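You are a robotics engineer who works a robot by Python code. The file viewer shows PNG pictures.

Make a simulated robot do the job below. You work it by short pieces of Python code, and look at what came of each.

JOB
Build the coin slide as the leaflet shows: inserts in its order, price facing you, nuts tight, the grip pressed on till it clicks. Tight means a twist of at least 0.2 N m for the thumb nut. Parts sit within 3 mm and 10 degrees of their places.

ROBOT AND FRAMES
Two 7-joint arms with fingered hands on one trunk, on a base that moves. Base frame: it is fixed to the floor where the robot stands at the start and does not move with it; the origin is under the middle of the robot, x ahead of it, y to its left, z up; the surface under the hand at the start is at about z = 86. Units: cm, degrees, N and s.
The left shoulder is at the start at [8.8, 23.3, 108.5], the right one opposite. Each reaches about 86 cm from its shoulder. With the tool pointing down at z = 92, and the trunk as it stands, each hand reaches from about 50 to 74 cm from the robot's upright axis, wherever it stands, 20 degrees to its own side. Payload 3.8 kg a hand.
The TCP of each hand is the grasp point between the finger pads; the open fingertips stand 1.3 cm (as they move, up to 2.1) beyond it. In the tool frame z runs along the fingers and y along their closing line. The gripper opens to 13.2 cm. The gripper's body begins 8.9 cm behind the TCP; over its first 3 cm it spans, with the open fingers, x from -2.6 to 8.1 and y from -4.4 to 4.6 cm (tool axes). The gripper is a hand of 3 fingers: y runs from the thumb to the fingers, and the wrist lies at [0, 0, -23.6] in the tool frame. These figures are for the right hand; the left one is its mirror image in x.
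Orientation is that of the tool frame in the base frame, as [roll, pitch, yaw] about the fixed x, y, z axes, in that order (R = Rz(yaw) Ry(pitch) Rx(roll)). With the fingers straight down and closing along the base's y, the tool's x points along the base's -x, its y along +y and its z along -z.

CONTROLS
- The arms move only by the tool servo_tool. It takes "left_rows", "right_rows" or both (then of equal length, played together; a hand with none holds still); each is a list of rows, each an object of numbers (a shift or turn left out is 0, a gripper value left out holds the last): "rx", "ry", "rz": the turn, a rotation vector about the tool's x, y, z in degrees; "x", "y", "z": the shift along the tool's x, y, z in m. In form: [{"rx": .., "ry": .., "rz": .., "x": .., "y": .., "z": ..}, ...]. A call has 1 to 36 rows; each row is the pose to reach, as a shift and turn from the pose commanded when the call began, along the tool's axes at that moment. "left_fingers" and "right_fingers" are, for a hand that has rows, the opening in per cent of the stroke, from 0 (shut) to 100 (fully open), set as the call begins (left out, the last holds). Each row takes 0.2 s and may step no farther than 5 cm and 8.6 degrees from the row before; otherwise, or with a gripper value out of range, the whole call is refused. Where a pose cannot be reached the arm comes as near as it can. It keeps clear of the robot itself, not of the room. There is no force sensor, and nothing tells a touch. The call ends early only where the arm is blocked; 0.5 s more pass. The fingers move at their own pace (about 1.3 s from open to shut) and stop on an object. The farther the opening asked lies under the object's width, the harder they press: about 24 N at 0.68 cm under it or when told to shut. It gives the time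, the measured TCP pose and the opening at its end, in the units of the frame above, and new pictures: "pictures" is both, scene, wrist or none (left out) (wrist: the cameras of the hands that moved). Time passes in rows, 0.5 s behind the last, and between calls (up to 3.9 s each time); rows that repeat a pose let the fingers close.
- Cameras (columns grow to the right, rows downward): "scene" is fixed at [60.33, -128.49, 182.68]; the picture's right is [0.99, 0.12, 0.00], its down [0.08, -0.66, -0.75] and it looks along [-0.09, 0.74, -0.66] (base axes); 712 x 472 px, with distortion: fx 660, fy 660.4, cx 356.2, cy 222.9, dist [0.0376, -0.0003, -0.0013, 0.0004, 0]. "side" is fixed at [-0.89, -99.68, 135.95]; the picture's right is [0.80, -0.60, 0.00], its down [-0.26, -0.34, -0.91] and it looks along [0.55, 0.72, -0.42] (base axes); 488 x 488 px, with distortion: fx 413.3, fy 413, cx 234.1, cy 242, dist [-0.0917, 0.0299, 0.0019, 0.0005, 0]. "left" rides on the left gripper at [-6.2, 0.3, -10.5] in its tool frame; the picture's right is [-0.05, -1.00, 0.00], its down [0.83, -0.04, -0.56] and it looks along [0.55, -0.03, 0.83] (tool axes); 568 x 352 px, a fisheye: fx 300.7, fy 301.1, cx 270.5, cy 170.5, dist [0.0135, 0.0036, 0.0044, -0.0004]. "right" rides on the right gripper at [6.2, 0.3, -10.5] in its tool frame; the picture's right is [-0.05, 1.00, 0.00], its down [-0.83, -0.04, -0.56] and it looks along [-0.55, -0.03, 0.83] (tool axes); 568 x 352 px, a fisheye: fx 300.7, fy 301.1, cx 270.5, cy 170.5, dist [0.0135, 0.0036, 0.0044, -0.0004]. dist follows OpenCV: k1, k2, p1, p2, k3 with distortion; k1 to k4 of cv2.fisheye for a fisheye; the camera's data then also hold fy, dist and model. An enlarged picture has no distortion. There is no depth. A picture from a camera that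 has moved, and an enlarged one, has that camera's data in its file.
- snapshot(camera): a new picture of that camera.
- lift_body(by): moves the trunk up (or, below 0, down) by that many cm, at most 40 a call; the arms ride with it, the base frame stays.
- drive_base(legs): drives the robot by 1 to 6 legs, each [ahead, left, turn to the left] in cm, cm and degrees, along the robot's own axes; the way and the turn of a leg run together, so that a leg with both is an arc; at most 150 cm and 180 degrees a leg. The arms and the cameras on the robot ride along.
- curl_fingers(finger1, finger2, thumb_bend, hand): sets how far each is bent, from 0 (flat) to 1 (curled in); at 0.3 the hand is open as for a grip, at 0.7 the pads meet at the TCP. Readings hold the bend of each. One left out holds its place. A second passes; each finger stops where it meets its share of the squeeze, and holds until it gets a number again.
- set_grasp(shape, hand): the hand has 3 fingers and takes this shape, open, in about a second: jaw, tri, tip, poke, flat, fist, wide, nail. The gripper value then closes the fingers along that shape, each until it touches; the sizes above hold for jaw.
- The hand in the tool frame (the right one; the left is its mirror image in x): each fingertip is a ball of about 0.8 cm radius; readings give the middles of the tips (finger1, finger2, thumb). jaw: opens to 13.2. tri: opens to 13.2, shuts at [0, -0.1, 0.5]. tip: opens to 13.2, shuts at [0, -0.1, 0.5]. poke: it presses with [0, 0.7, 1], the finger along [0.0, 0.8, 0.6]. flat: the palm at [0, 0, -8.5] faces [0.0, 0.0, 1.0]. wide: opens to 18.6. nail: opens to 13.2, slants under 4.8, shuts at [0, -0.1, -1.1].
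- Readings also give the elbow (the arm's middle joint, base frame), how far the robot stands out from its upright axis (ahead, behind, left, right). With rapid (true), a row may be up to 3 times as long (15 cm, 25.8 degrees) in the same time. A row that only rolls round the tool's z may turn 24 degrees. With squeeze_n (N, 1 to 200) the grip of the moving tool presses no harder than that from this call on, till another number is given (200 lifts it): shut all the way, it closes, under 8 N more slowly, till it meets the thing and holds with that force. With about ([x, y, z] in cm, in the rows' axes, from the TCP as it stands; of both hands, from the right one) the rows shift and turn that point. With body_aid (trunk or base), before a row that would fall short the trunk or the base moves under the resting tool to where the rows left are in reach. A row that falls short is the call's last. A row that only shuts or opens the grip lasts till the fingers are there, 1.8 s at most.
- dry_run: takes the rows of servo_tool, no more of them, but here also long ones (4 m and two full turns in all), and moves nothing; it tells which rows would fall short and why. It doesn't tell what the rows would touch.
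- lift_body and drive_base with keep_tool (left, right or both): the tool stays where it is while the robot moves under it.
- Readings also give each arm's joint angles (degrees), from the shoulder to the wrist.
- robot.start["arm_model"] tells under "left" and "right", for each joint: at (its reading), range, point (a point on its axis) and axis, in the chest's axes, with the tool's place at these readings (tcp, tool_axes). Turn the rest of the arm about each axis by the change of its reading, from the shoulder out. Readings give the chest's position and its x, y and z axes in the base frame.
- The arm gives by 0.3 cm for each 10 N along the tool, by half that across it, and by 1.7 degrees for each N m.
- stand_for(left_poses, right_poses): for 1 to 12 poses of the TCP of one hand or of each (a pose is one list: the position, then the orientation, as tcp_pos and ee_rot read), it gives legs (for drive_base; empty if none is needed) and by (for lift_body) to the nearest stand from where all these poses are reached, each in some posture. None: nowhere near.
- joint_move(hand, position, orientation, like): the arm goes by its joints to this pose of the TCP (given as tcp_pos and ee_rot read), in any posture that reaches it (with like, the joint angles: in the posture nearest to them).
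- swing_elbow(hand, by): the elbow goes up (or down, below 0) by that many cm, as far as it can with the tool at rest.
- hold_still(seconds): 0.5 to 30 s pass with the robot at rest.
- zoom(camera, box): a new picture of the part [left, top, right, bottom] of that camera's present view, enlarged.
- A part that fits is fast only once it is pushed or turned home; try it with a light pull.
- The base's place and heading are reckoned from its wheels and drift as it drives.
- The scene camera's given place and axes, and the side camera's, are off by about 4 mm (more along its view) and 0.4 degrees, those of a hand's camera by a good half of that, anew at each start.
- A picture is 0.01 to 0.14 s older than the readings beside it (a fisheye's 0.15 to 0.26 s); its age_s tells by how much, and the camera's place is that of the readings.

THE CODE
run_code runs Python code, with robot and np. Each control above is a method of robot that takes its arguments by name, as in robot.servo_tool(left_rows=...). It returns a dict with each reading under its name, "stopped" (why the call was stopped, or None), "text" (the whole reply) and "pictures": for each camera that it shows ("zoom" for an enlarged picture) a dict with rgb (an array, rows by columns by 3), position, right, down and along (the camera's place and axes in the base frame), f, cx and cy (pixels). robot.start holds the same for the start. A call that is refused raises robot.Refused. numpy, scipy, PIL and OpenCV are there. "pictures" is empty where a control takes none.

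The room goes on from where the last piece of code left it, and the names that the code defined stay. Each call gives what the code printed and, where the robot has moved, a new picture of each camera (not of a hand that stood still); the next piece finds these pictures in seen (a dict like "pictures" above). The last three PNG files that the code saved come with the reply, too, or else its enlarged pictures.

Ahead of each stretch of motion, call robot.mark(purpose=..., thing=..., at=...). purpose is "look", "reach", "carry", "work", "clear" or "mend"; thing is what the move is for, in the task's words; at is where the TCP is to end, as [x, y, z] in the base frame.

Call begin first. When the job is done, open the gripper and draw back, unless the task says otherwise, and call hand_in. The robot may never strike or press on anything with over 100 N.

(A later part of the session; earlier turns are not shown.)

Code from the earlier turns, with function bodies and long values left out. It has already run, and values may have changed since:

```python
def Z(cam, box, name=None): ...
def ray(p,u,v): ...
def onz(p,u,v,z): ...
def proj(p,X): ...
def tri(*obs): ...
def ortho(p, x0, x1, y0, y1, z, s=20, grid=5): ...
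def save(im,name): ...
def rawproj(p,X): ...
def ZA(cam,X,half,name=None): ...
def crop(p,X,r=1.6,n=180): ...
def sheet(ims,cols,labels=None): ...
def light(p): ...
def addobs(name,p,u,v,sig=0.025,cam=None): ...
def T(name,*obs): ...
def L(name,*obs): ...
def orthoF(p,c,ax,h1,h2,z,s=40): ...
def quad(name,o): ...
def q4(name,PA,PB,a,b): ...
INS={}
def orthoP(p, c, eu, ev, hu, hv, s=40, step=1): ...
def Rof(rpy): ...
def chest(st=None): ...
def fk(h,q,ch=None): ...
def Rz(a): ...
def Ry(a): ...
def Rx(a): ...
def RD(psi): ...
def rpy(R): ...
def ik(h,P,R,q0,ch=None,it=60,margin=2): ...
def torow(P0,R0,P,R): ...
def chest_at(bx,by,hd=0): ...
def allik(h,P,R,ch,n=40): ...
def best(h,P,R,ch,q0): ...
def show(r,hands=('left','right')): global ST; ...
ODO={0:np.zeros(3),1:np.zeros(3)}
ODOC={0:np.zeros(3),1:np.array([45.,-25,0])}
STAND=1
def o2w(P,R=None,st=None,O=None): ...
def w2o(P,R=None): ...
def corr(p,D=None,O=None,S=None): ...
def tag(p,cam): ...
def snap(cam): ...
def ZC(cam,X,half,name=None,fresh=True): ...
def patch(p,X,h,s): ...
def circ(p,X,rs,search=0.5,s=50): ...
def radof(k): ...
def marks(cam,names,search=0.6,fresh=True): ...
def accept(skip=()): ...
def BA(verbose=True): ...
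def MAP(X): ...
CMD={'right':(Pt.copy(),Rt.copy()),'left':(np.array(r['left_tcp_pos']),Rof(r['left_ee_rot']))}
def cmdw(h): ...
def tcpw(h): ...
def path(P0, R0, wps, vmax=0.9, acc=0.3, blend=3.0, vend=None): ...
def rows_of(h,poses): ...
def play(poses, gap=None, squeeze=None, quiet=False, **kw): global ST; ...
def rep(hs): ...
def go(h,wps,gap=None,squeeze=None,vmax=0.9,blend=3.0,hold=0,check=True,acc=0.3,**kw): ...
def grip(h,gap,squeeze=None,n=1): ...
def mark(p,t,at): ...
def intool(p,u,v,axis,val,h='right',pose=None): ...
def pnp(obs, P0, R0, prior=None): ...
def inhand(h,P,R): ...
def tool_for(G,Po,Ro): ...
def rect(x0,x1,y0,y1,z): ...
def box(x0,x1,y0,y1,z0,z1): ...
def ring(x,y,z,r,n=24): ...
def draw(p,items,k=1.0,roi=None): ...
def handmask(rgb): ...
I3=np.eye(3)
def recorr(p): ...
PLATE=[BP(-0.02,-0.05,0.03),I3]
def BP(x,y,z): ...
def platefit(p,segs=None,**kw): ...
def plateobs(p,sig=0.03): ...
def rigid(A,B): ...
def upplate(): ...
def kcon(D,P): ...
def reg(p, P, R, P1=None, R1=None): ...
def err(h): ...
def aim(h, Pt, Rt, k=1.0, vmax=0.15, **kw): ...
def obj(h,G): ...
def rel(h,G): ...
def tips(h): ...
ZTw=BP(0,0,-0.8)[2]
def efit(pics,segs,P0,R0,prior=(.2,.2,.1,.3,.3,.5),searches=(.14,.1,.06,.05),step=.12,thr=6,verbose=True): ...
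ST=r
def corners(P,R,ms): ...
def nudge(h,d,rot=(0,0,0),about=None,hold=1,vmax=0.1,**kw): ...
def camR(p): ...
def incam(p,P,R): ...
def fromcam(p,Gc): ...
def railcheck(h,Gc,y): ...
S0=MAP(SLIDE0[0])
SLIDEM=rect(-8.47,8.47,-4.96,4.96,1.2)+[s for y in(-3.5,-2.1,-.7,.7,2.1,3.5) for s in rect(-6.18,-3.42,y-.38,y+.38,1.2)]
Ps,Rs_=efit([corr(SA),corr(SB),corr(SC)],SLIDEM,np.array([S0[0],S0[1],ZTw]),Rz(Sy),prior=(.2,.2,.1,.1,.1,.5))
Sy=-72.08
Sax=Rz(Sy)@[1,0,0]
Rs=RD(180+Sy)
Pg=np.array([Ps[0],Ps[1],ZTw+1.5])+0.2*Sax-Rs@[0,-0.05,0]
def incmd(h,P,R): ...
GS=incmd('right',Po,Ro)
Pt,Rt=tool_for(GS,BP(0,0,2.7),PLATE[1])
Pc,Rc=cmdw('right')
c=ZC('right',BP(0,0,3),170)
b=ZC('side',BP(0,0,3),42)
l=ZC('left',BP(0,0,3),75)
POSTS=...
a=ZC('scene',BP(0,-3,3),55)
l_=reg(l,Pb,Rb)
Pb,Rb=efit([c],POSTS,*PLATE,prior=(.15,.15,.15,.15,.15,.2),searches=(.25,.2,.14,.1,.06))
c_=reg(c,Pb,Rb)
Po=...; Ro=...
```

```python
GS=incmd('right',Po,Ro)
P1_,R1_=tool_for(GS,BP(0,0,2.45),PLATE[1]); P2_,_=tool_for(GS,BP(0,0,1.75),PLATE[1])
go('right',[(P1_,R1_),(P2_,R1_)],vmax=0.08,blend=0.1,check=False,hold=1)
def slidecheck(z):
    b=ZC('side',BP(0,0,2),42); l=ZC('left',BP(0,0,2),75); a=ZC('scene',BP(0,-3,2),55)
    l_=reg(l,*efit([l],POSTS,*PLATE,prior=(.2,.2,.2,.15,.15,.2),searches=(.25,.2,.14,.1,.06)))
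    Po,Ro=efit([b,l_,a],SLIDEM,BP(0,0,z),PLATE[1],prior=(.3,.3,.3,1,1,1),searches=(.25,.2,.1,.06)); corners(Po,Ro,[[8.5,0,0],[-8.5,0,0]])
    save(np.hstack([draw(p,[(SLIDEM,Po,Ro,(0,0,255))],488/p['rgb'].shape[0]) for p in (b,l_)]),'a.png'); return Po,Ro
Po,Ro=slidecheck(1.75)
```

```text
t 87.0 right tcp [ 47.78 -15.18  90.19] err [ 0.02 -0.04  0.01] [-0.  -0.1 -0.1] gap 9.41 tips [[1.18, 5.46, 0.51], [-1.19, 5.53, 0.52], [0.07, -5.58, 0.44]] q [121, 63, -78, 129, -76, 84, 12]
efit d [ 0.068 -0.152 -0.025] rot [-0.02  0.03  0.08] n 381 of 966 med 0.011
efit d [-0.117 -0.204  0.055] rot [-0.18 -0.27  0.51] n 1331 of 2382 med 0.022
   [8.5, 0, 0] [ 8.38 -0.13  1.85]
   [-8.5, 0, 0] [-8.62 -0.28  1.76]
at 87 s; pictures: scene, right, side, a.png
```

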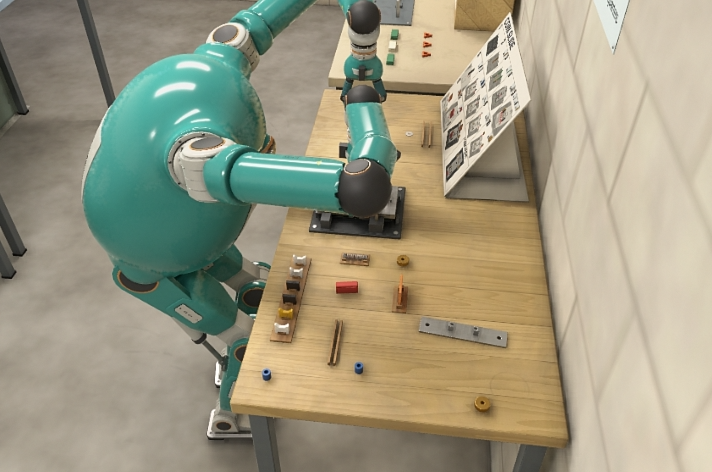

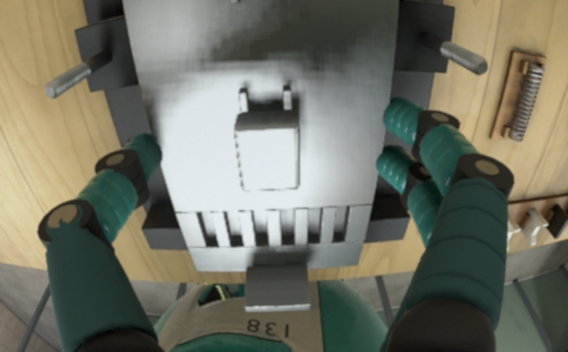

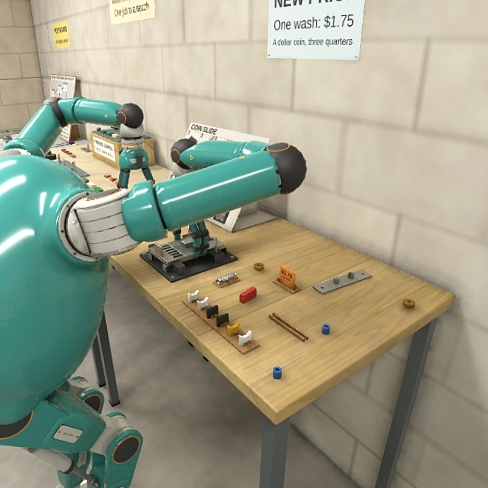

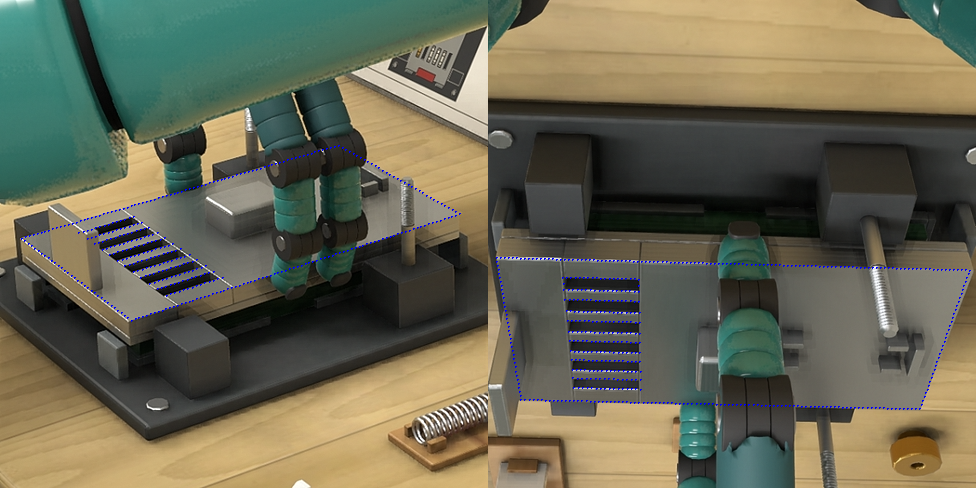

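```python
Pc,Rc=cmdw('right'); Rn=Rz(-0.35)@Rc
go('right',[(Pc+[0.11,0.15,-0.1],Rn),(Pc+[0.11,0.15,-0.85],Rn)],vmax=0.05,blend=0.05,check=False,hold=1)
Po,Ro=slidecheck(1.05)
```

```text
t 88.3 right tcp [ 47.97 -15.    89.57] err [ 0.1  -0.01  0.24] [-0.  -0.2  0.3] gap 9.36 tips [[1.18, 5.59, 0.51], [-1.21, 5.65, 0.56], [0.07, -5.58, 0.44]] q [120, 63, -78, 129, -78, 84, 12]
efit d [ 0.002 -0.315 -0.27 ] rot [0.28 0.01 0.12] n 440 of 966 med 0.012
efit d [-0.    -0.024 -0.003] rot [-0.08  0.24  0.31] n 1191 of 2382 med 0.018
   [8.5, 0, 0] [8.5  0.02 1.01]
   [-8.5, 0, 0] [-8.5  -0.07  1.08]
at 88 s; pictures: scene, right, side, a.png
```

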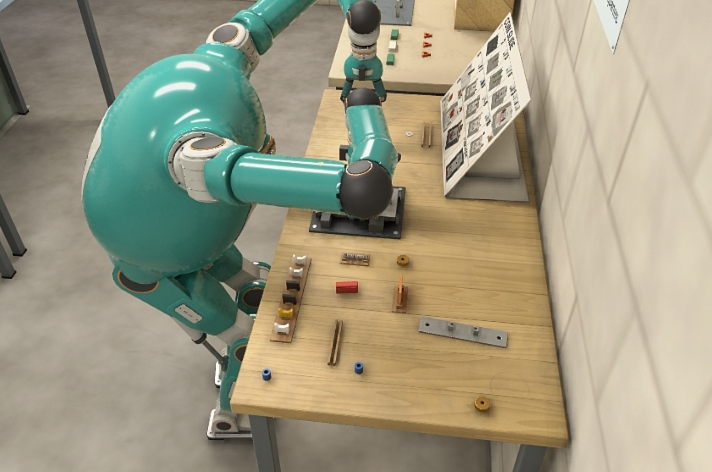

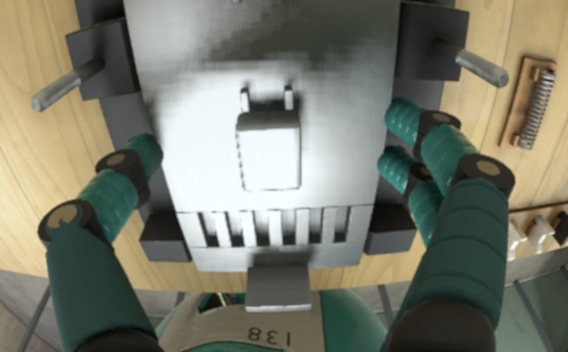

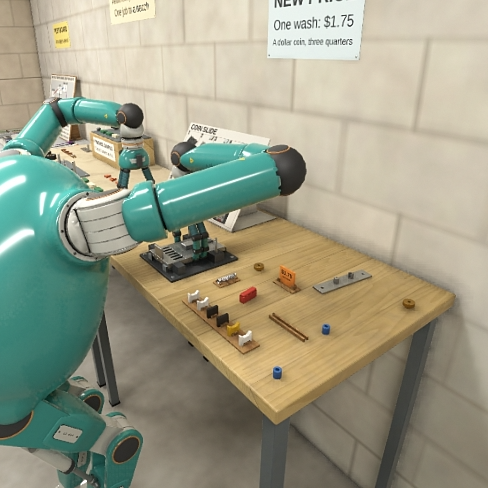

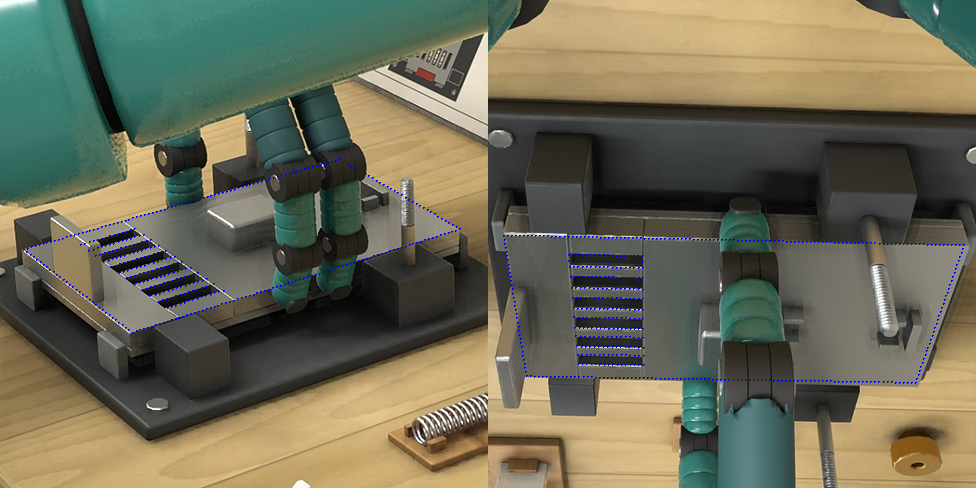

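```python
mark('clear','slide',BP(0.2,0,10))
Pc,Rc=cmdw('right')
play({'right':[(Pc+[0,0,0.1],Rc)]*3+path(Pc+[0,0,0.1],Rc,[(Pc+[0,0,8],Rc)],vmax=0.7)},{'right':11.2})
SL=slidecheck(1.0)
q_now=np.array(ST['right_joint angles'])
def track(h,poses,ch,q0):
    q=np.array(q0,float); out=[]
    for P,R in poses:
        q,e=ik(h,np.array(P,float),R,q,ch,it=100); out.append((q.copy(),e))
    return out
for stand in [(0,-5,0),(0,-12,0),(-1,-15,-5),(2,-14,0)]:
    ch=chest_at(*stand); print(stand)
    for n,P,psi in [('slot1',[44.5,-12,90.7],253.5),('slot6',[44.5,-19,90.7],253.5),('w1',[39.5,-34.5,88.7],253.5),('w3',[39.5,-52.5,88.7],253.5),('spring',[48.75,-31.1,88],180),('sp1',[52.6,-58.6,87.6],180),('sp2',[36.9,-61.8,87.6],180),('studL',[52.25,-8.5,95],180)]:
        P0=np.array([47,-15,92.]); seq=[(P0+(np.array(P)-P0)*t,RD(180+(psi-180)*t)) for t in np.linspace(0,1,6)]
        q,e=track('right',seq,ch,[120,45,-78,110,-78,90,11])[-1]; print('  ',n,q.round(0),round(e,2),fk('right',q,ch)[2][3].round(0))
```

```text
t 90.6 right tcp [ 47.84 -15.05  97.33] err [-0.03 -0.06 -0.  ] [-0.  -0.2  0.3] gap 11.2 tips [[1.17, 6.34, 0.53], [-1.22, 6.31, 0.54], [0.0, -6.46, 0.39]] q [128, 65, -73, 125, -66, 90, 10]
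efit d [-0.009 -0.376 -0.313] rot [0.35 0.02 0.12] n 456 of 966 med 0.014
efit d [-0.036 -0.026  0.047] rot [-0.05  0.25  0.24] n 1549 of 2382 med 0.017
   [8.5, 0, 0] [8.46 0.01 1.01]
   [-8.5, 0, 0] [-8.54 -0.06  1.08]
(0, -5, 0)
   slot1 [119.  44. -70. 123. -80.  91. -48.] 0.0 [ 55. -40. 113.]
   slot6 [116.  57. -68. 134. -78.  91. -51.] 0.0 [ 53. -48. 113.]
   w1 [ 68.  71. -19. 142. -71. 113. -67.] 4.85 [ 45. -61. 101.]
   w3 [ -64.   81.   88.  142.  -77.   81. -121.] 0.83 [ 17. -71. 117.]
   spring [110.  85. -74. 139. -80.  84.  -1.] 0.0 [ 45. -61. 114.]
   sp1 [ 97. 125. -82. 120. -75.  74. -63.] 0.0 [ 26. -69. 119.]
   sp2 [-64.  66.  81. 136. -81.  81. -69.] 0.0 [  8. -69. 115.]
   studL [126.  43. -74. 103. -75.  92.   9.] 0.0 [ 54. -38. 117.]
(0, -12, 0)
   slot1 [122.  33. -72. 110. -81.  92. -49.] 0.0 [ 54. -40. 113.]
   slot6 [119.  44. -70. 123. -80.  91. -48.] 0.0 [ 55. -47. 113.]
   w1 [ 86.  55. -38. 142. -75. 113. -48.] 3.27 [ 52. -58. 101.]
   w3 [ -61.   97.   90.  142.  -72.   82. -106.] 2.68 [ 26. -77. 117.]
   spring [114.  70. -75. 134. -81.  85.   9.] 0.0 [ 51. -61. 114.]
   sp1 [ 98. 119. -78. 128. -77.  76. -48.] 0.0 [ 29. -76. 118.]
   sp2 [-64.  74.  84. 142. -78.  81. -56.] 1.41 [ 13. -77. 116.]
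   studL [129.  31. -75.  89. -76.  93.   8.] 0.0 [ 53. -38. 117.]
(-1, -15, -5)
   slot1 [125.  21. -73.  95. -82.  92. -58.] 0.0 [ 50. -41. 113.]
   slot6 [121.  33. -71. 109. -81.  92. -56.] 0.0 [ 51. -48. 113.]
   w1 [113.  59. -69. 141. -80.  89. -51.] 0.0 [ 48. -63. 112.]
   w3 [ 50.  77.  -1. 142. -76. 113. -86.] 2.15 [ 33. -79. 101.]
   spring [117.  56. -76. 121. -82.  86.   6.] 0.0 [ 49. -61. 113.]
   sp1 [102. 102. -75. 123. -79.  81. -40.] 0.0 [ 31. -79. 115.]
   sp2 [-64.  93.  88. 142. -79.  79. -42.] 0.77 [ 16. -82. 117.]
   studL [132.  16. -75.  69. -77.  94.  -3.] 0.0 [ 48. -38. 116.]
(2, -14, 0)
   slot1 [123.  28. -72. 109. -81.  91. -46.] 0.0 [ 56. -40. 113.]
   slot6 [120.  39. -70. 122. -80.  91. -44.] 0.0 [ 57. -46. 113.]
   w1 [ 91.  49. -43. 142. -75. 113. -40.] 3.58 [ 55. -56. 101.]
   w3 [ -55.  101.   85.  142.  -69.   84. -102.] 4.27 [ 30. -79. 116.]
   spring [115.  65. -75. 135. -81.  85.  16.] 0.0 [ 54. -60. 114.]
   sp1 [ 93. 120. -71. 133. -77.  74. -44.] 0.0 [ 31. -78. 119.]
   sp2 [-64.  74.  84. 142. -74.  82. -56.] 3.24 [ 15. -80. 116.]
   studL [130.  27. -74.  88. -76.  92.  10.] 0.0 [ 55. -38. 117.]
at 91 s; pictures: scene, right, side, a.png
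```

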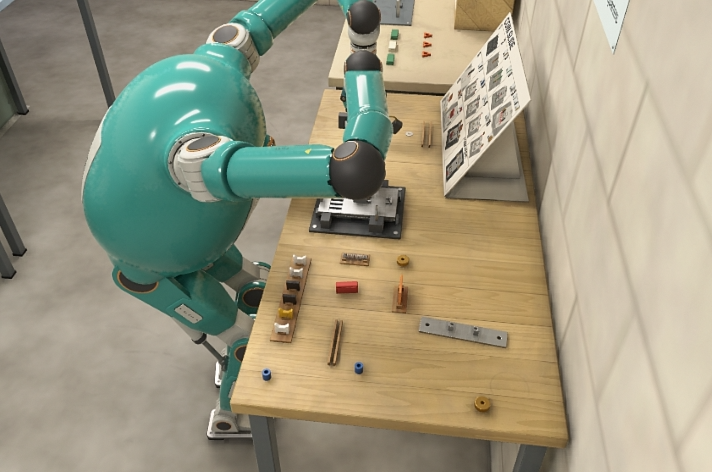

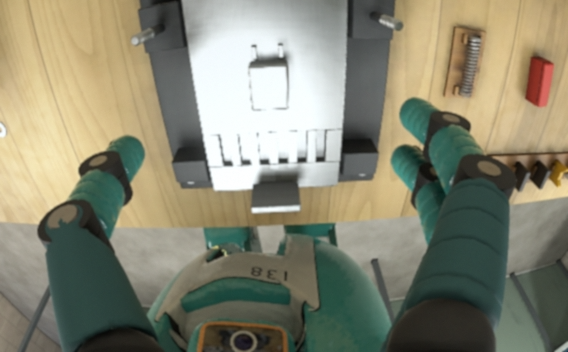

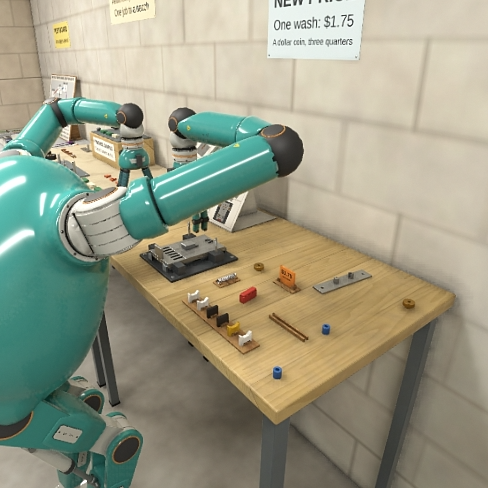

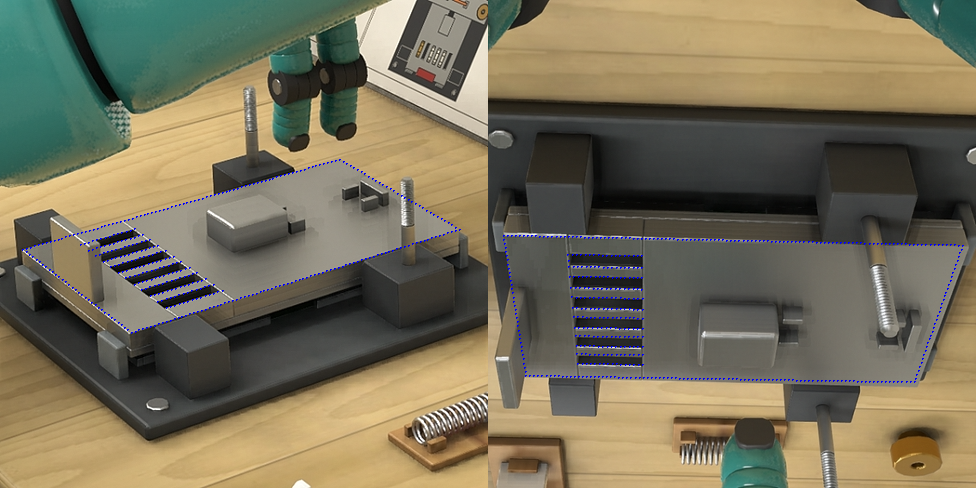

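```python
def chest_at(bx,by,hd=0):
    cp,cR=chest(robot.start); return Rz(hd)@(cp-np.array([0.12,0.06,0]))+np.array([bx,by,0]),Rz(hd)@cR
for stand in [(0,-5,0),(0,-12,0),(-2,-10,5)]:
    ch=chest_at(*stand); print(stand)
    for n,P,psi in [('slot1',[44.5,-12,90.7],253.5),('slot6',[44.5,-19,90.7],253.5),('w1',[39.5,-34.5,88.7],253.5),('w3',[39.5,-52.5,88.7],253.5),('spring',[48.75,-31.1,88],180),('sp1',[52.6,-58.6,87.6],180),('sp2',[36.9,-61.8,87.6],180),('studL',[52.25,-8.5,95],180)]:
        P0=np.array([47,-15,92.]); seq=[(P0+(np.array(P)-P0)*t,RD(180+(psi-180)*t)) for t in np.linspace(0,1,6)]
        q,e=track('right',seq,ch,[120,45,-78,110,-78,90,11])[-1]; print('  ',n,q.round(0),round(e,2),fk('right',q,ch)[2][3].round(0))
```

```text
(0, -5, 0)
   slot1 [116.  54. -71. 111. -81.  92. -80.] 0.0 [ 38. -41. 113.]
   slot6 [112.  66. -70. 117. -80.  92. -87.] 0.0 [ 35. -47. 113.]
   w1 [ 102.   98.  -69.  130.  -79.   84. -107.] 0.0 [ 21. -58. 115.]
   w3 [  96.  116.  -76.  113.  -75.   78. -144.] 0.0 [ 11. -59. 118.]
   spring [108.  81. -75. 110. -81.  86. -36.] 0.0 [ 29. -53. 113.]
   sp1 [ 99.  93. -77.  73. -77.  85. -87.] 0.0 [ 23. -57. 113.]
   sp2 [ 95. 122. -84. 102. -72.  75. -89.] 0.0 [  8. -59. 118.]
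   studL [124.  45. -75.  87. -78.  95. -20.] 0.0 [ 39. -35. 116.]
(0, -12, 0)
   slot1 [119.  42. -72. 103. -82.  93. -76.] 0.0 [ 40. -42. 113.]
   slot6 [115.  54. -71. 111. -81.  93. -80.] 0.0 [ 38. -48. 113.]
   w1 [105.  85. -68. 131. -80.  87. -93.] 0.0 [ 27. -62. 113.]
   w3 [  97.  112.  -72.  122.  -76.   80. -130.] 0.0 [ 13. -66. 117.]
   spring [111.  71. -75. 110. -82.  87. -26.] 0.0 [ 33. -56. 113.]
   sp1 [101.  93. -76.  85. -79.  85. -74.] 0.0 [ 23. -64. 113.]
   sp2 [ 96. 121. -81. 114. -74.  75. -76.] 0.0 [  8. -66. 118.]
   studL [126.  34. -75.  77. -79.  95. -18.] 0.0 [ 40. -36. 116.]
(-2, -10, 5)
   slot1 [116.  52. -72. 107. -82.  92. -77.] 0.0 [ 40. -41. 113.]
   slot6 [113.  64. -70. 114. -81.  92. -83.] 0.0 [ 37. -48. 113.]
   w1 [103.  95. -69. 131. -79.  84. -98.] 0.0 [ 24. -60. 115.]
   w3 [  96.  119.  -76.  118.  -75.   77. -136.] 0.0 [ 12. -63. 118.]
   spring [108.  80. -75. 110. -81.  86. -30.] 0.0 [ 31. -55. 113.]
   sp1 [ 98.  98. -77.  81. -76.  83. -79.] 0.0 [ 23. -61. 114.]
   sp2 [ 96. 127. -85. 110. -72.  73. -82.] 0.0 [  8. -63. 119.]
   studL [124.  43. -75.  82. -79.  95. -18.] 0.0 [ 40. -36. 115.]
at 91 s; pictures: none, as the robot has not moved
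```

```python
c=ZC('right',BP(0,0,1),130); 
mark('reach','inserts',[39.5,-48.8,88.7])
def drive(legs):
    global ST,STAND
    b0=np.array(ST['robot x, y, heading']); r=robot.drive_base(legs=legs); b1=np.array(r['robot x, y, heading']); ST=r
    Q=Rz(b1[2]-b0[2])
    for h in CMD:
        P,R=CMD[h]; CMD[h]=(Q@(P-[b0[0],b0[1],0])+[b1[0],b1[1],0],Q@R)
    ODO[STAND+1]=ODO[STAND].copy(); ODOC[STAND+1]=ODOC[STAND].copy(); STAND+=1
    print(r['stopped'],b1); rep(['left','right'])
drive([[-9.4,4.7,-9.9]])
ST=robot.hold_still(seconds=0.5); rep(['left','right'])
v=marks('right',['sNL','sNR'],0.9)+marks('left',['sNL','sFL','sFR','w1'],0.9); save(sheet(v,6),'a.png')
```

```text
None [ 0.2  -7.87  0.  ]
t 92.1 left tcp [39.15  7.23 96.49] err [-0.49 -0.15 -0.01] [ 0.2  0.1 -0.3] gap 1.5 tips [[-1.19, 1.68, 0.62], [1.22, 1.73, 0.63], [-0.03, -1.71, 0.4]] q [129, 74, -78, 126, -68, 89, 70]
t 92.1 right tcp [ 36.74 -17.74  97.37] err [-0.45 -0.18  0.04] [ 0.  -0.2  0.1] gap 11.2 tips [[1.17, 6.34, 0.53], [-1.22, 6.31, 0.54], [0.0, -6.46, 0.39]] q [128, 65, -73, 125, -66, 91, 9]
t 92.6 left tcp [39.18  7.23 96.46] err [-0.46 -0.15 -0.04] [ 0.2  0.1 -0.3] gap 1.5 tips [[-1.19, 1.68, 0.62], [1.22, 1.73, 0.63], [-0.03, -1.71, 0.4]] q [129, 74, -78, 126, -68, 89, 70]
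t 92.6 right tcp [ 36.76 -17.75  97.33] err [-0.43 -0.19 -0.  ] [-0.2 -0.1  0. ] gap 11.2 tips [[1.17, 6.34, 0.53], [-1.22, 6.31, 0.54], [0.0, -6.46, 0.39]] q [128, 65, -73, 125, -66, 91, 9]
0 right sNL [-0.336 -0.007]
1 right sNR [-0.367 -0.069]
2 left sNL [-0.317 -0.091]
3 left sFL [-0.267 -0.109]
4 left sFR [0.849 0.544]
5 left w1 [-0.9 -0.9]
at 93 s; pictures: scene, right, left, side, a.png
```

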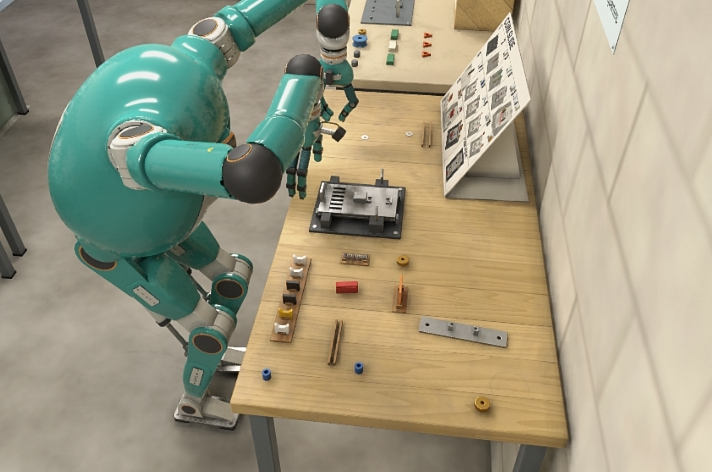

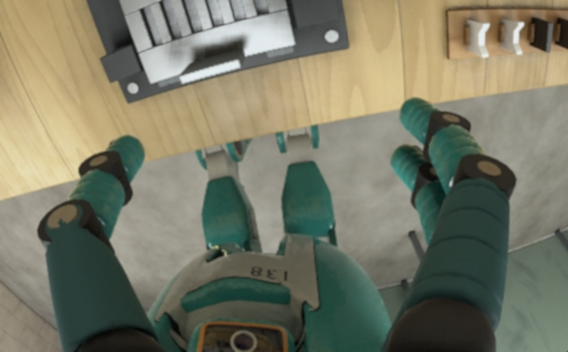

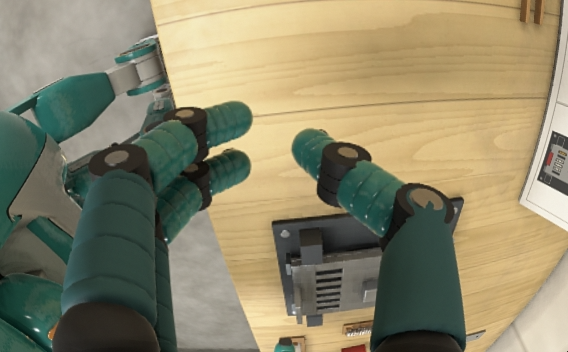

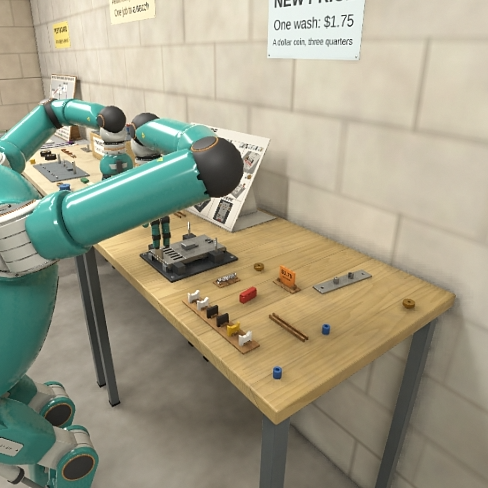

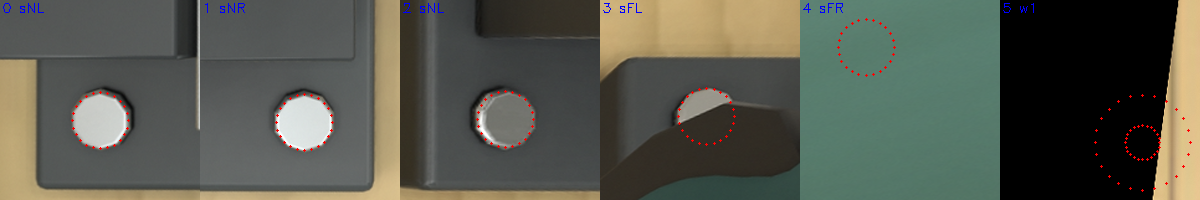

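```python
accept(skip=(3,4,5))
for h in CMD: CMD[h]=(CMD[h][0]+[-0.45,-0.17,0],Rz(-0.1)@CMD[h][1])
BA(False); upplate(); ZTw=BP(0,0,-0.8)[2]
INSP={k:MAP([37.74,v[0][1],88.64]) for k,v in INS.items()}; print(INSP)
Ri=RD(253.5); Py=INSP['y']
Pc,Rc=cmdw('right')
go('right',[([38.5,-35,97],RD(225)),(Py+[1.9,-1.2,3.6],Ri,0.5)],gap=3.2,hold=0)
r=robot.curl_fingers(finger1=0.7,finger2=0.7,thumb_bend=0.48,hand='right'); ST=r; rep(['right']); print(r['right_bend'],r['right_shape'])
a=ZC('scene',Py+[1,0,4],45,'a.png')
```

```text
scene [-0.104  0.125  0.342  0.028  0.216  0.163] +- [0.21 0.19 0.21 0.06 0.08 0.09]
side [-0.038  0.281 -0.398  0.142 -0.031 -0.165] +- [0.17 0.17 0.15 0.06 0.1  0.06]
left [-0.134  0.116  0.004 -0.013  0.029  0.052] +- [0.08 0.12 0.15 0.14 0.1  0.1 ]
right [ 0.082  0.097  0.063 -0.001 -0.048  0.199] +- [0.07 0.11 0.15 0.09 0.09 0.09]
odo 2 [-0.173  0.161 -0.094] rms 0.012 max 0.047 sFR left
last shots [('left', [0.05, 0.07, 0.01, -0.03, 0.02, -0.0]), ('right', [0.02, -0.03, 0.04, 0.01, 0.01, 0.01]), ('left', [-0.0, -0.03, 0.01, 0.01, -0.0, -0.0])]
plate [ 47.737 -14.986  86.627] [-0.028  0.027 -0.057]
{'w1': array([ 37.717, -33.952,  88.551]), 'w2': array([ 37.715, -37.544,  88.551]), 'b1': array([ 37.712, -41.135,  88.551]), 'b2': array([ 37.71 , -44.747,  88.551]), 'y': array([ 37.707, -48.345,  88.551]), 'w3': array([ 37.705, -51.936,  88.55 ])}
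t 96.3 right tcp [ 39.86 -49.61  92.14] err [ 0.25 -0.07 -0.01] [-0.3  0.1  0.2] gap 3.19 tips [[1.25, 2.27, 0.46], [-1.23, 2.38, 0.51], [-0.05, -2.47, 0.41]] q [100, 113, -69, 118, -73, 86, -134]
t 97.2 right tcp [ 39.86 -49.57  92.15] err [ 0.25 -0.03 -0.  ] [-0.4  0.1  0.1] gap 4.04 tips [[1.28, 0.91, 0.55], [-1.21, 0.92, 0.59], [-0.08, -4.48, 0.38]] q [100, 113, -69, 118, -73, 86, -134]
[0.69, 0.69, 0.48] fingers
at 97 s; pictures: scene, right, side, a.png
```

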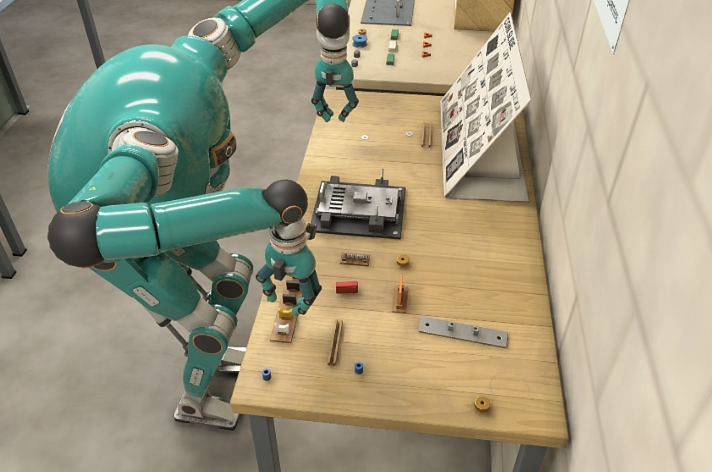

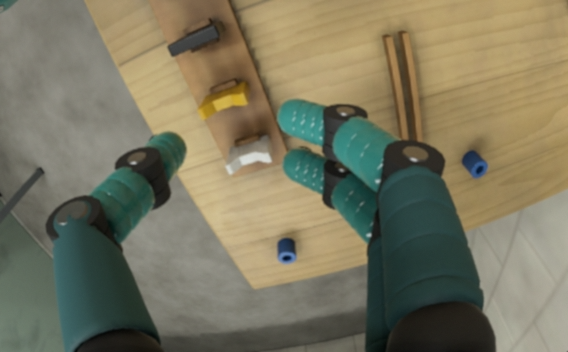

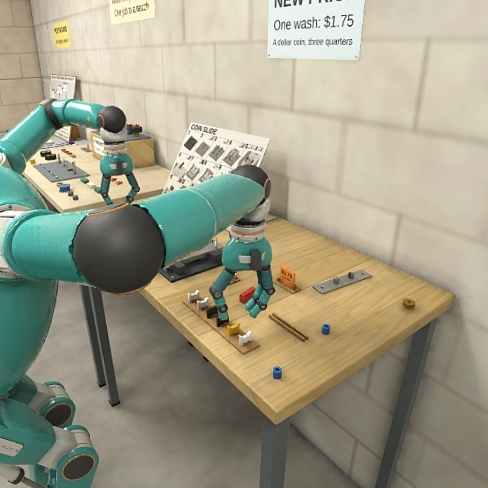

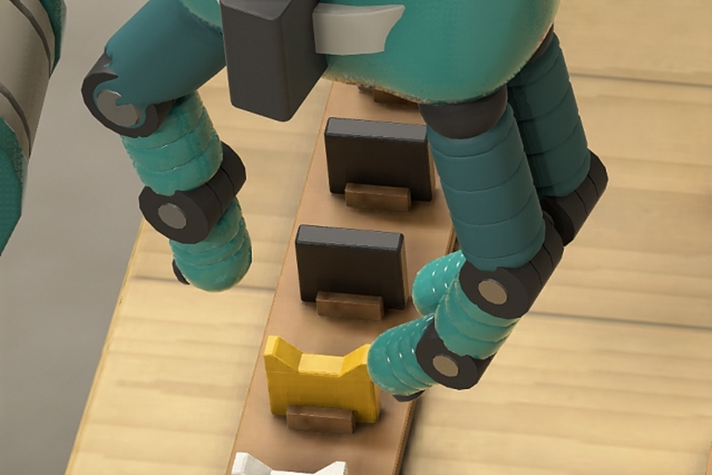

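```python
for n,u,v,x in [('th j3',172,216,-1.1),('th j2',118,107,-1.15),('th nail out',172,266,-0.3),('th nail tip',188,285,-0.2),('f2 j3',446,365,-2.2),('f2 j2',491,291,-2.3),('f2 nail tip',398,400,-1.3),('f2 nail back',422,395,-1.3)]:
    print(n,intool(a,u,v,0,x).round(2))
def insmodel(kind,top_only=False):
    if kind[0]=='b': prof=[(-1.3,0),(-1.3,2.2),(1.3,2.2),(1.3,0)]
    else: prof=[(-1.3,0),(-1.3,2.2),(-1.08,2.2),(-0.5,1.55),(0.5,1.55),(1.08,2.2),(1.3,2.2),(1.3,0)]
    S=[]
    for y in(-.29,.29):
        pts=[[x,y,z] for x,z in prof]; S+=list(zip(pts,pts[1:]+pts[:1]))
    S+=[([x,-.29,z],[x,.29,z]) for x,z in prof]; return S
def visible(segs,p,P,R):
    # drop the edges of an insert that its own body hides
    o=R.T@(p['position']-P); out=[]
    for a_,b_ in segs:
        m=(np.array(a_)+np.array(b_))/2; d=o-m; d/=np.linalg.norm(d); hid=False
        for t in(0.08,0.15,0.3):
            q=m+d*t; top=2.2 if INSK[0]=='b' else np.interp(abs(q[0]),[0.5,1.08],[1.55,2.2])
            if abs(q[0])<1.29 and abs(q[1])<.28 and 0.01<q[2]<top-0.01: hid=True
        if not hid: out.append((a_,b_))
    return out
INSK='y'
c=ZC('right',Py,60); b=ZC('side',Py,18); a2=ZC('scene',Py,22)
save(np.hstack([draw(p,[(visible(insmodel(k_),p,INSP[k_]-[0,0,2.2],I3),INSP[k_]-[0,0,2.2],I3,(255,0,0)) for k_ in('y','w3')],475/p['rgb'].shape[0]) for p in (c,b,a2)]),'a.png')
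```

```text
th j3 [-1.1  -4.98 -1.56]
th j2 [-1.15 -6.03 -4.75]
th nail out [-0.3  -5.7   1.24]
th nail tip [-0.2  -5.39  1.86]
f2 j3 [-2.2   2.53 -0.94]
f2 j2 [-2.3   3.87 -4.08]
f2 nail tip [-1.3   0.68  2.03]
f2 nail back [-1.3   1.33  1.57]
at 97 s; pictures: a.png
```

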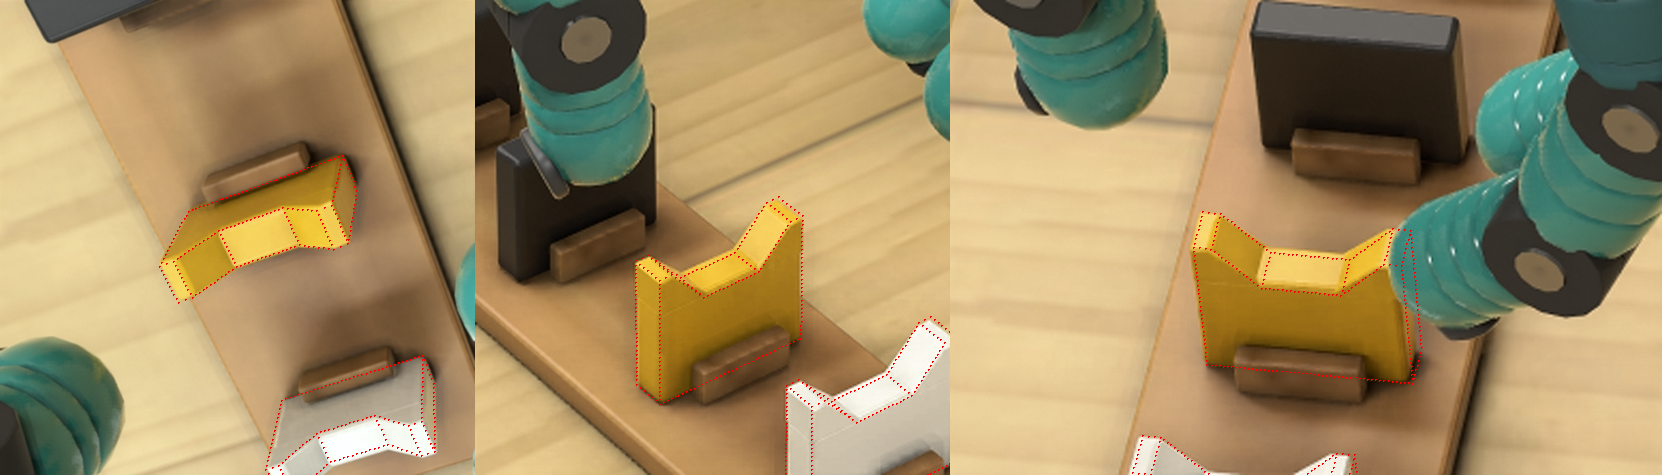

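```python
r=robot.curl_fingers(finger1=0.76,finger2=0.76,thumb_bend=0.425,hand='right'); ST=r; rep(['right']); print(r['right_bend'])
a=ZC('scene',Py+[0,0,4],45); 
save(a['rgb'],'a.png')
```

```text
t 98.0 right tcp [ 39.86 -49.57  92.14] err [ 0.25 -0.03 -0.01] [-0.4  0.1  0.1] gap 3.99 tips [[1.2, -0.16, -0.18], [-1.19, -0.19, -0.16], [0.0, -5.5, 0.4]] q [100, 113, -69, 118, -73, 86, -134]
[0.76, 0.76, 0.44]
at 98 s; pictures: scene, side, a.png
```

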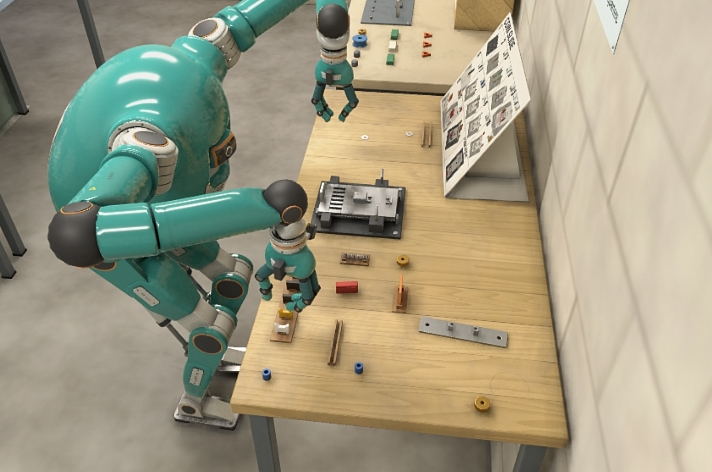

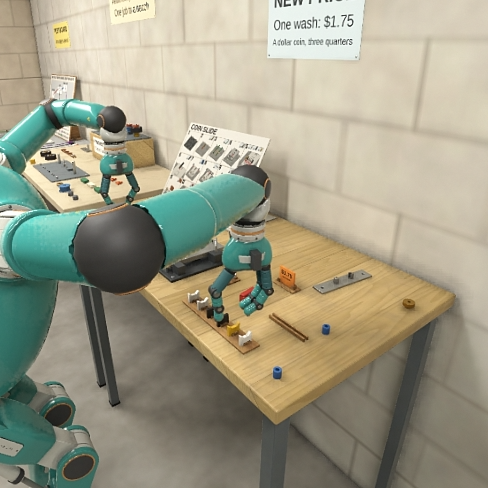

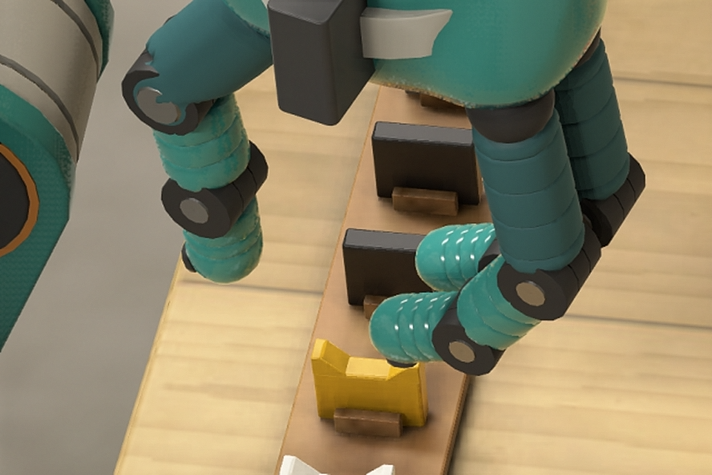

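```python
def curl(f1,f2,th,h='right'):
    global ST
    a={k:v for k,v in (('finger1',f1),('finger2',f2),('thumb_bend',th)) if v is not None}
    ST=robot.curl_fingers(hand=h,**a); rep([h]); print('  bend',ST[h+'_bend'],ST['stopped'])
curl(0.68,0.68,0.535)
Ri=RD(252.8); PIN=np.array([0.6,-1.23,0.42]); HG=1.9
def ins_tcp(Pbottom,R=None): 
    R=I3 if R is None else R; return Pbottom+R@[0,0,HG]-R@Ri@PIN,R@Ri
BI=np.array([0.22,-0.03,0])
Pg,_=ins_tcp(INSP['y']-[0,0,2.2]); print(Pg)
go('right',[(Pg-BI+[0,0,1.8],Ri),(Pg-BI,Ri)],vmax=0.2,blend=0.5,squeeze=6,hold=3,check=False)
def ball(h,i,pose=None):
    P,R=pose or tcpw(h); return P+R@np.array(ST[h+'_fingertips'][i])
def inscheck(k_):
    global INSK; INSK=k_; Pb=INSP[k_]-[0,0,2.2]; c=ZC('right',INSP[k_],70); a2=ZC('scene',INSP[k_],22)
    P,R=efit([c],visible(insmodel(k_),c,Pb,I3),Pb,I3,prior=(.2,.2,.1,1,.3,1),searches=(.25,.18,.1,.06),thr=3,step=.06)
    print('thumb',(ball('right',2)-P).round(2),'f1',(ball('right',0)-P).round(2),'f2',(ball('right',1)-P).round(2))
    save(np.hstack([draw(c,[(visible(insmodel(k_),c,P,R),P,R,(255,0,0))],475/568),a2['rgb']]),'a.png'); return P
Pv=inscheck('y')
```

```text
t 99.0 right tcp [ 39.86 -49.57  92.15] err [ 0.25 -0.03 -0.  ] [-0.4  0.1  0.1] gap 3.56 tips [[1.21, 1.16, 0.64], [-1.22, 1.16, 0.54], [0.06, -3.9, 0.49]] q [100, 113, -69, 118, -73, 86, -134]
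  bend [0.68, 0.68, 0.53] None
[ 38.705 -49.282  88.671]
t 100.6 right tcp [ 38.59 -49.24  88.82] err [0.1  0.01 0.15] [-0.3  0.1  0.2] gap 3.55 tips [[1.21, 1.16, 0.64], [-1.22, 1.16, 0.54], [0.06, -3.9, 0.49]] q [96, 114, -72, 122, -76, 80, -132]
efit d [ 0.063 -0.016  0.005] rot [-0.58 -0.01 -0.11] n 286 of 314 med 0.016
thumb [-2.9   0.32  1.97] f1 [ 2.28 -0.06  1.82] f2 [ 1.57 -2.39  1.93]
at 101 s; pictures: scene, right, side, a.png
```

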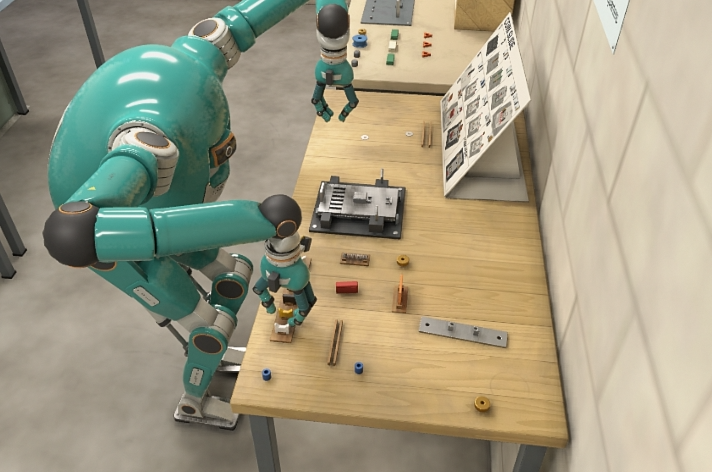

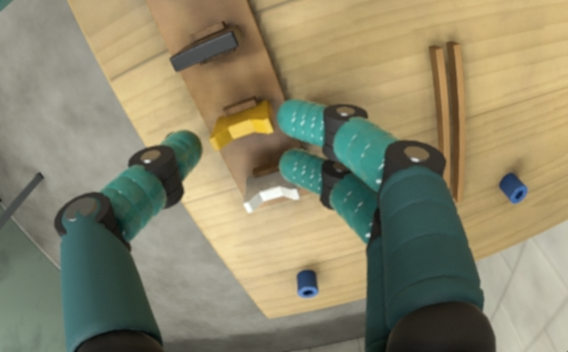

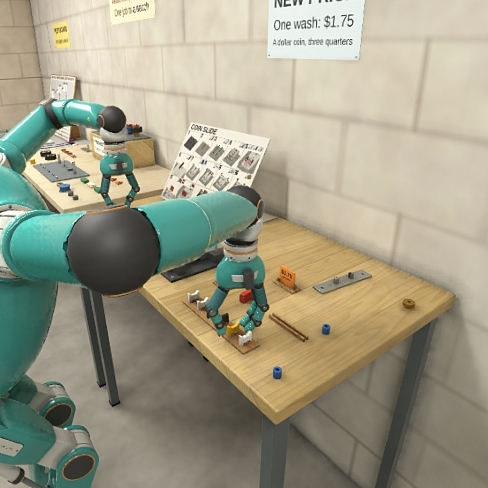

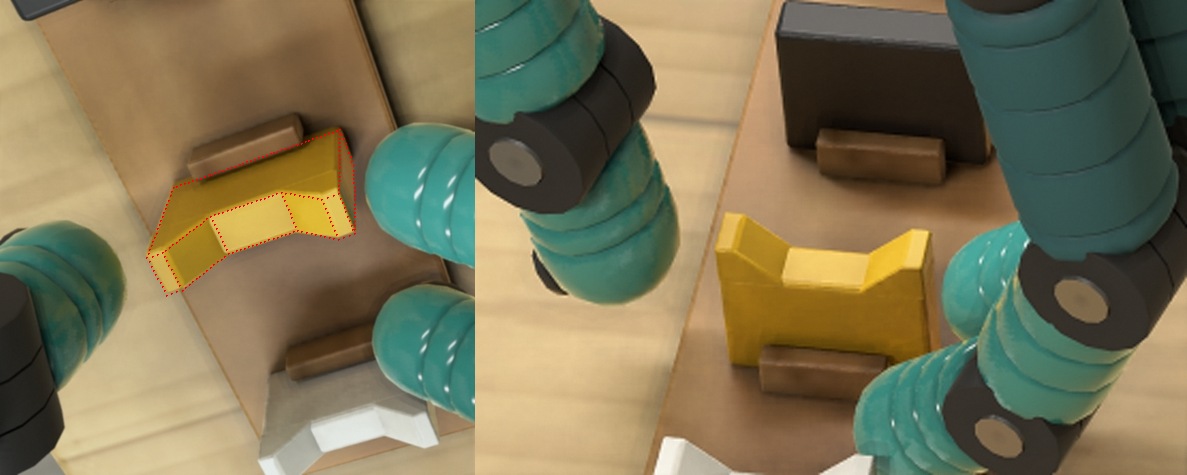

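```python
curl(0.705,None,0.62)
Pv=inscheck('y')
```

```text
t 101.8 right tcp [ 38.58 -49.24  88.86] err [0.09 0.01 0.19] [-0.3  0.1  0.2] gap 2.37 tips [[1.2, 1.07, 0.56], [-1.22, 1.16, 0.54], [0.04, -2.57, 0.4]] q [96, 114, -72, 122, -76, 80, -132]
  bend [0.67, 0.68, 0.6] None
efit d [ 0.332 -0.066  0.01 ] rot [0.67 0.06 0.2 ] n 226 of 314 med 0.024
thumb [-1.91 -0.04  2.1 ] f1 [1.91 0.   1.93] f2 [ 1.29 -2.34  1.97]
at 102 s; pictures: scene, right, side, a.png
```

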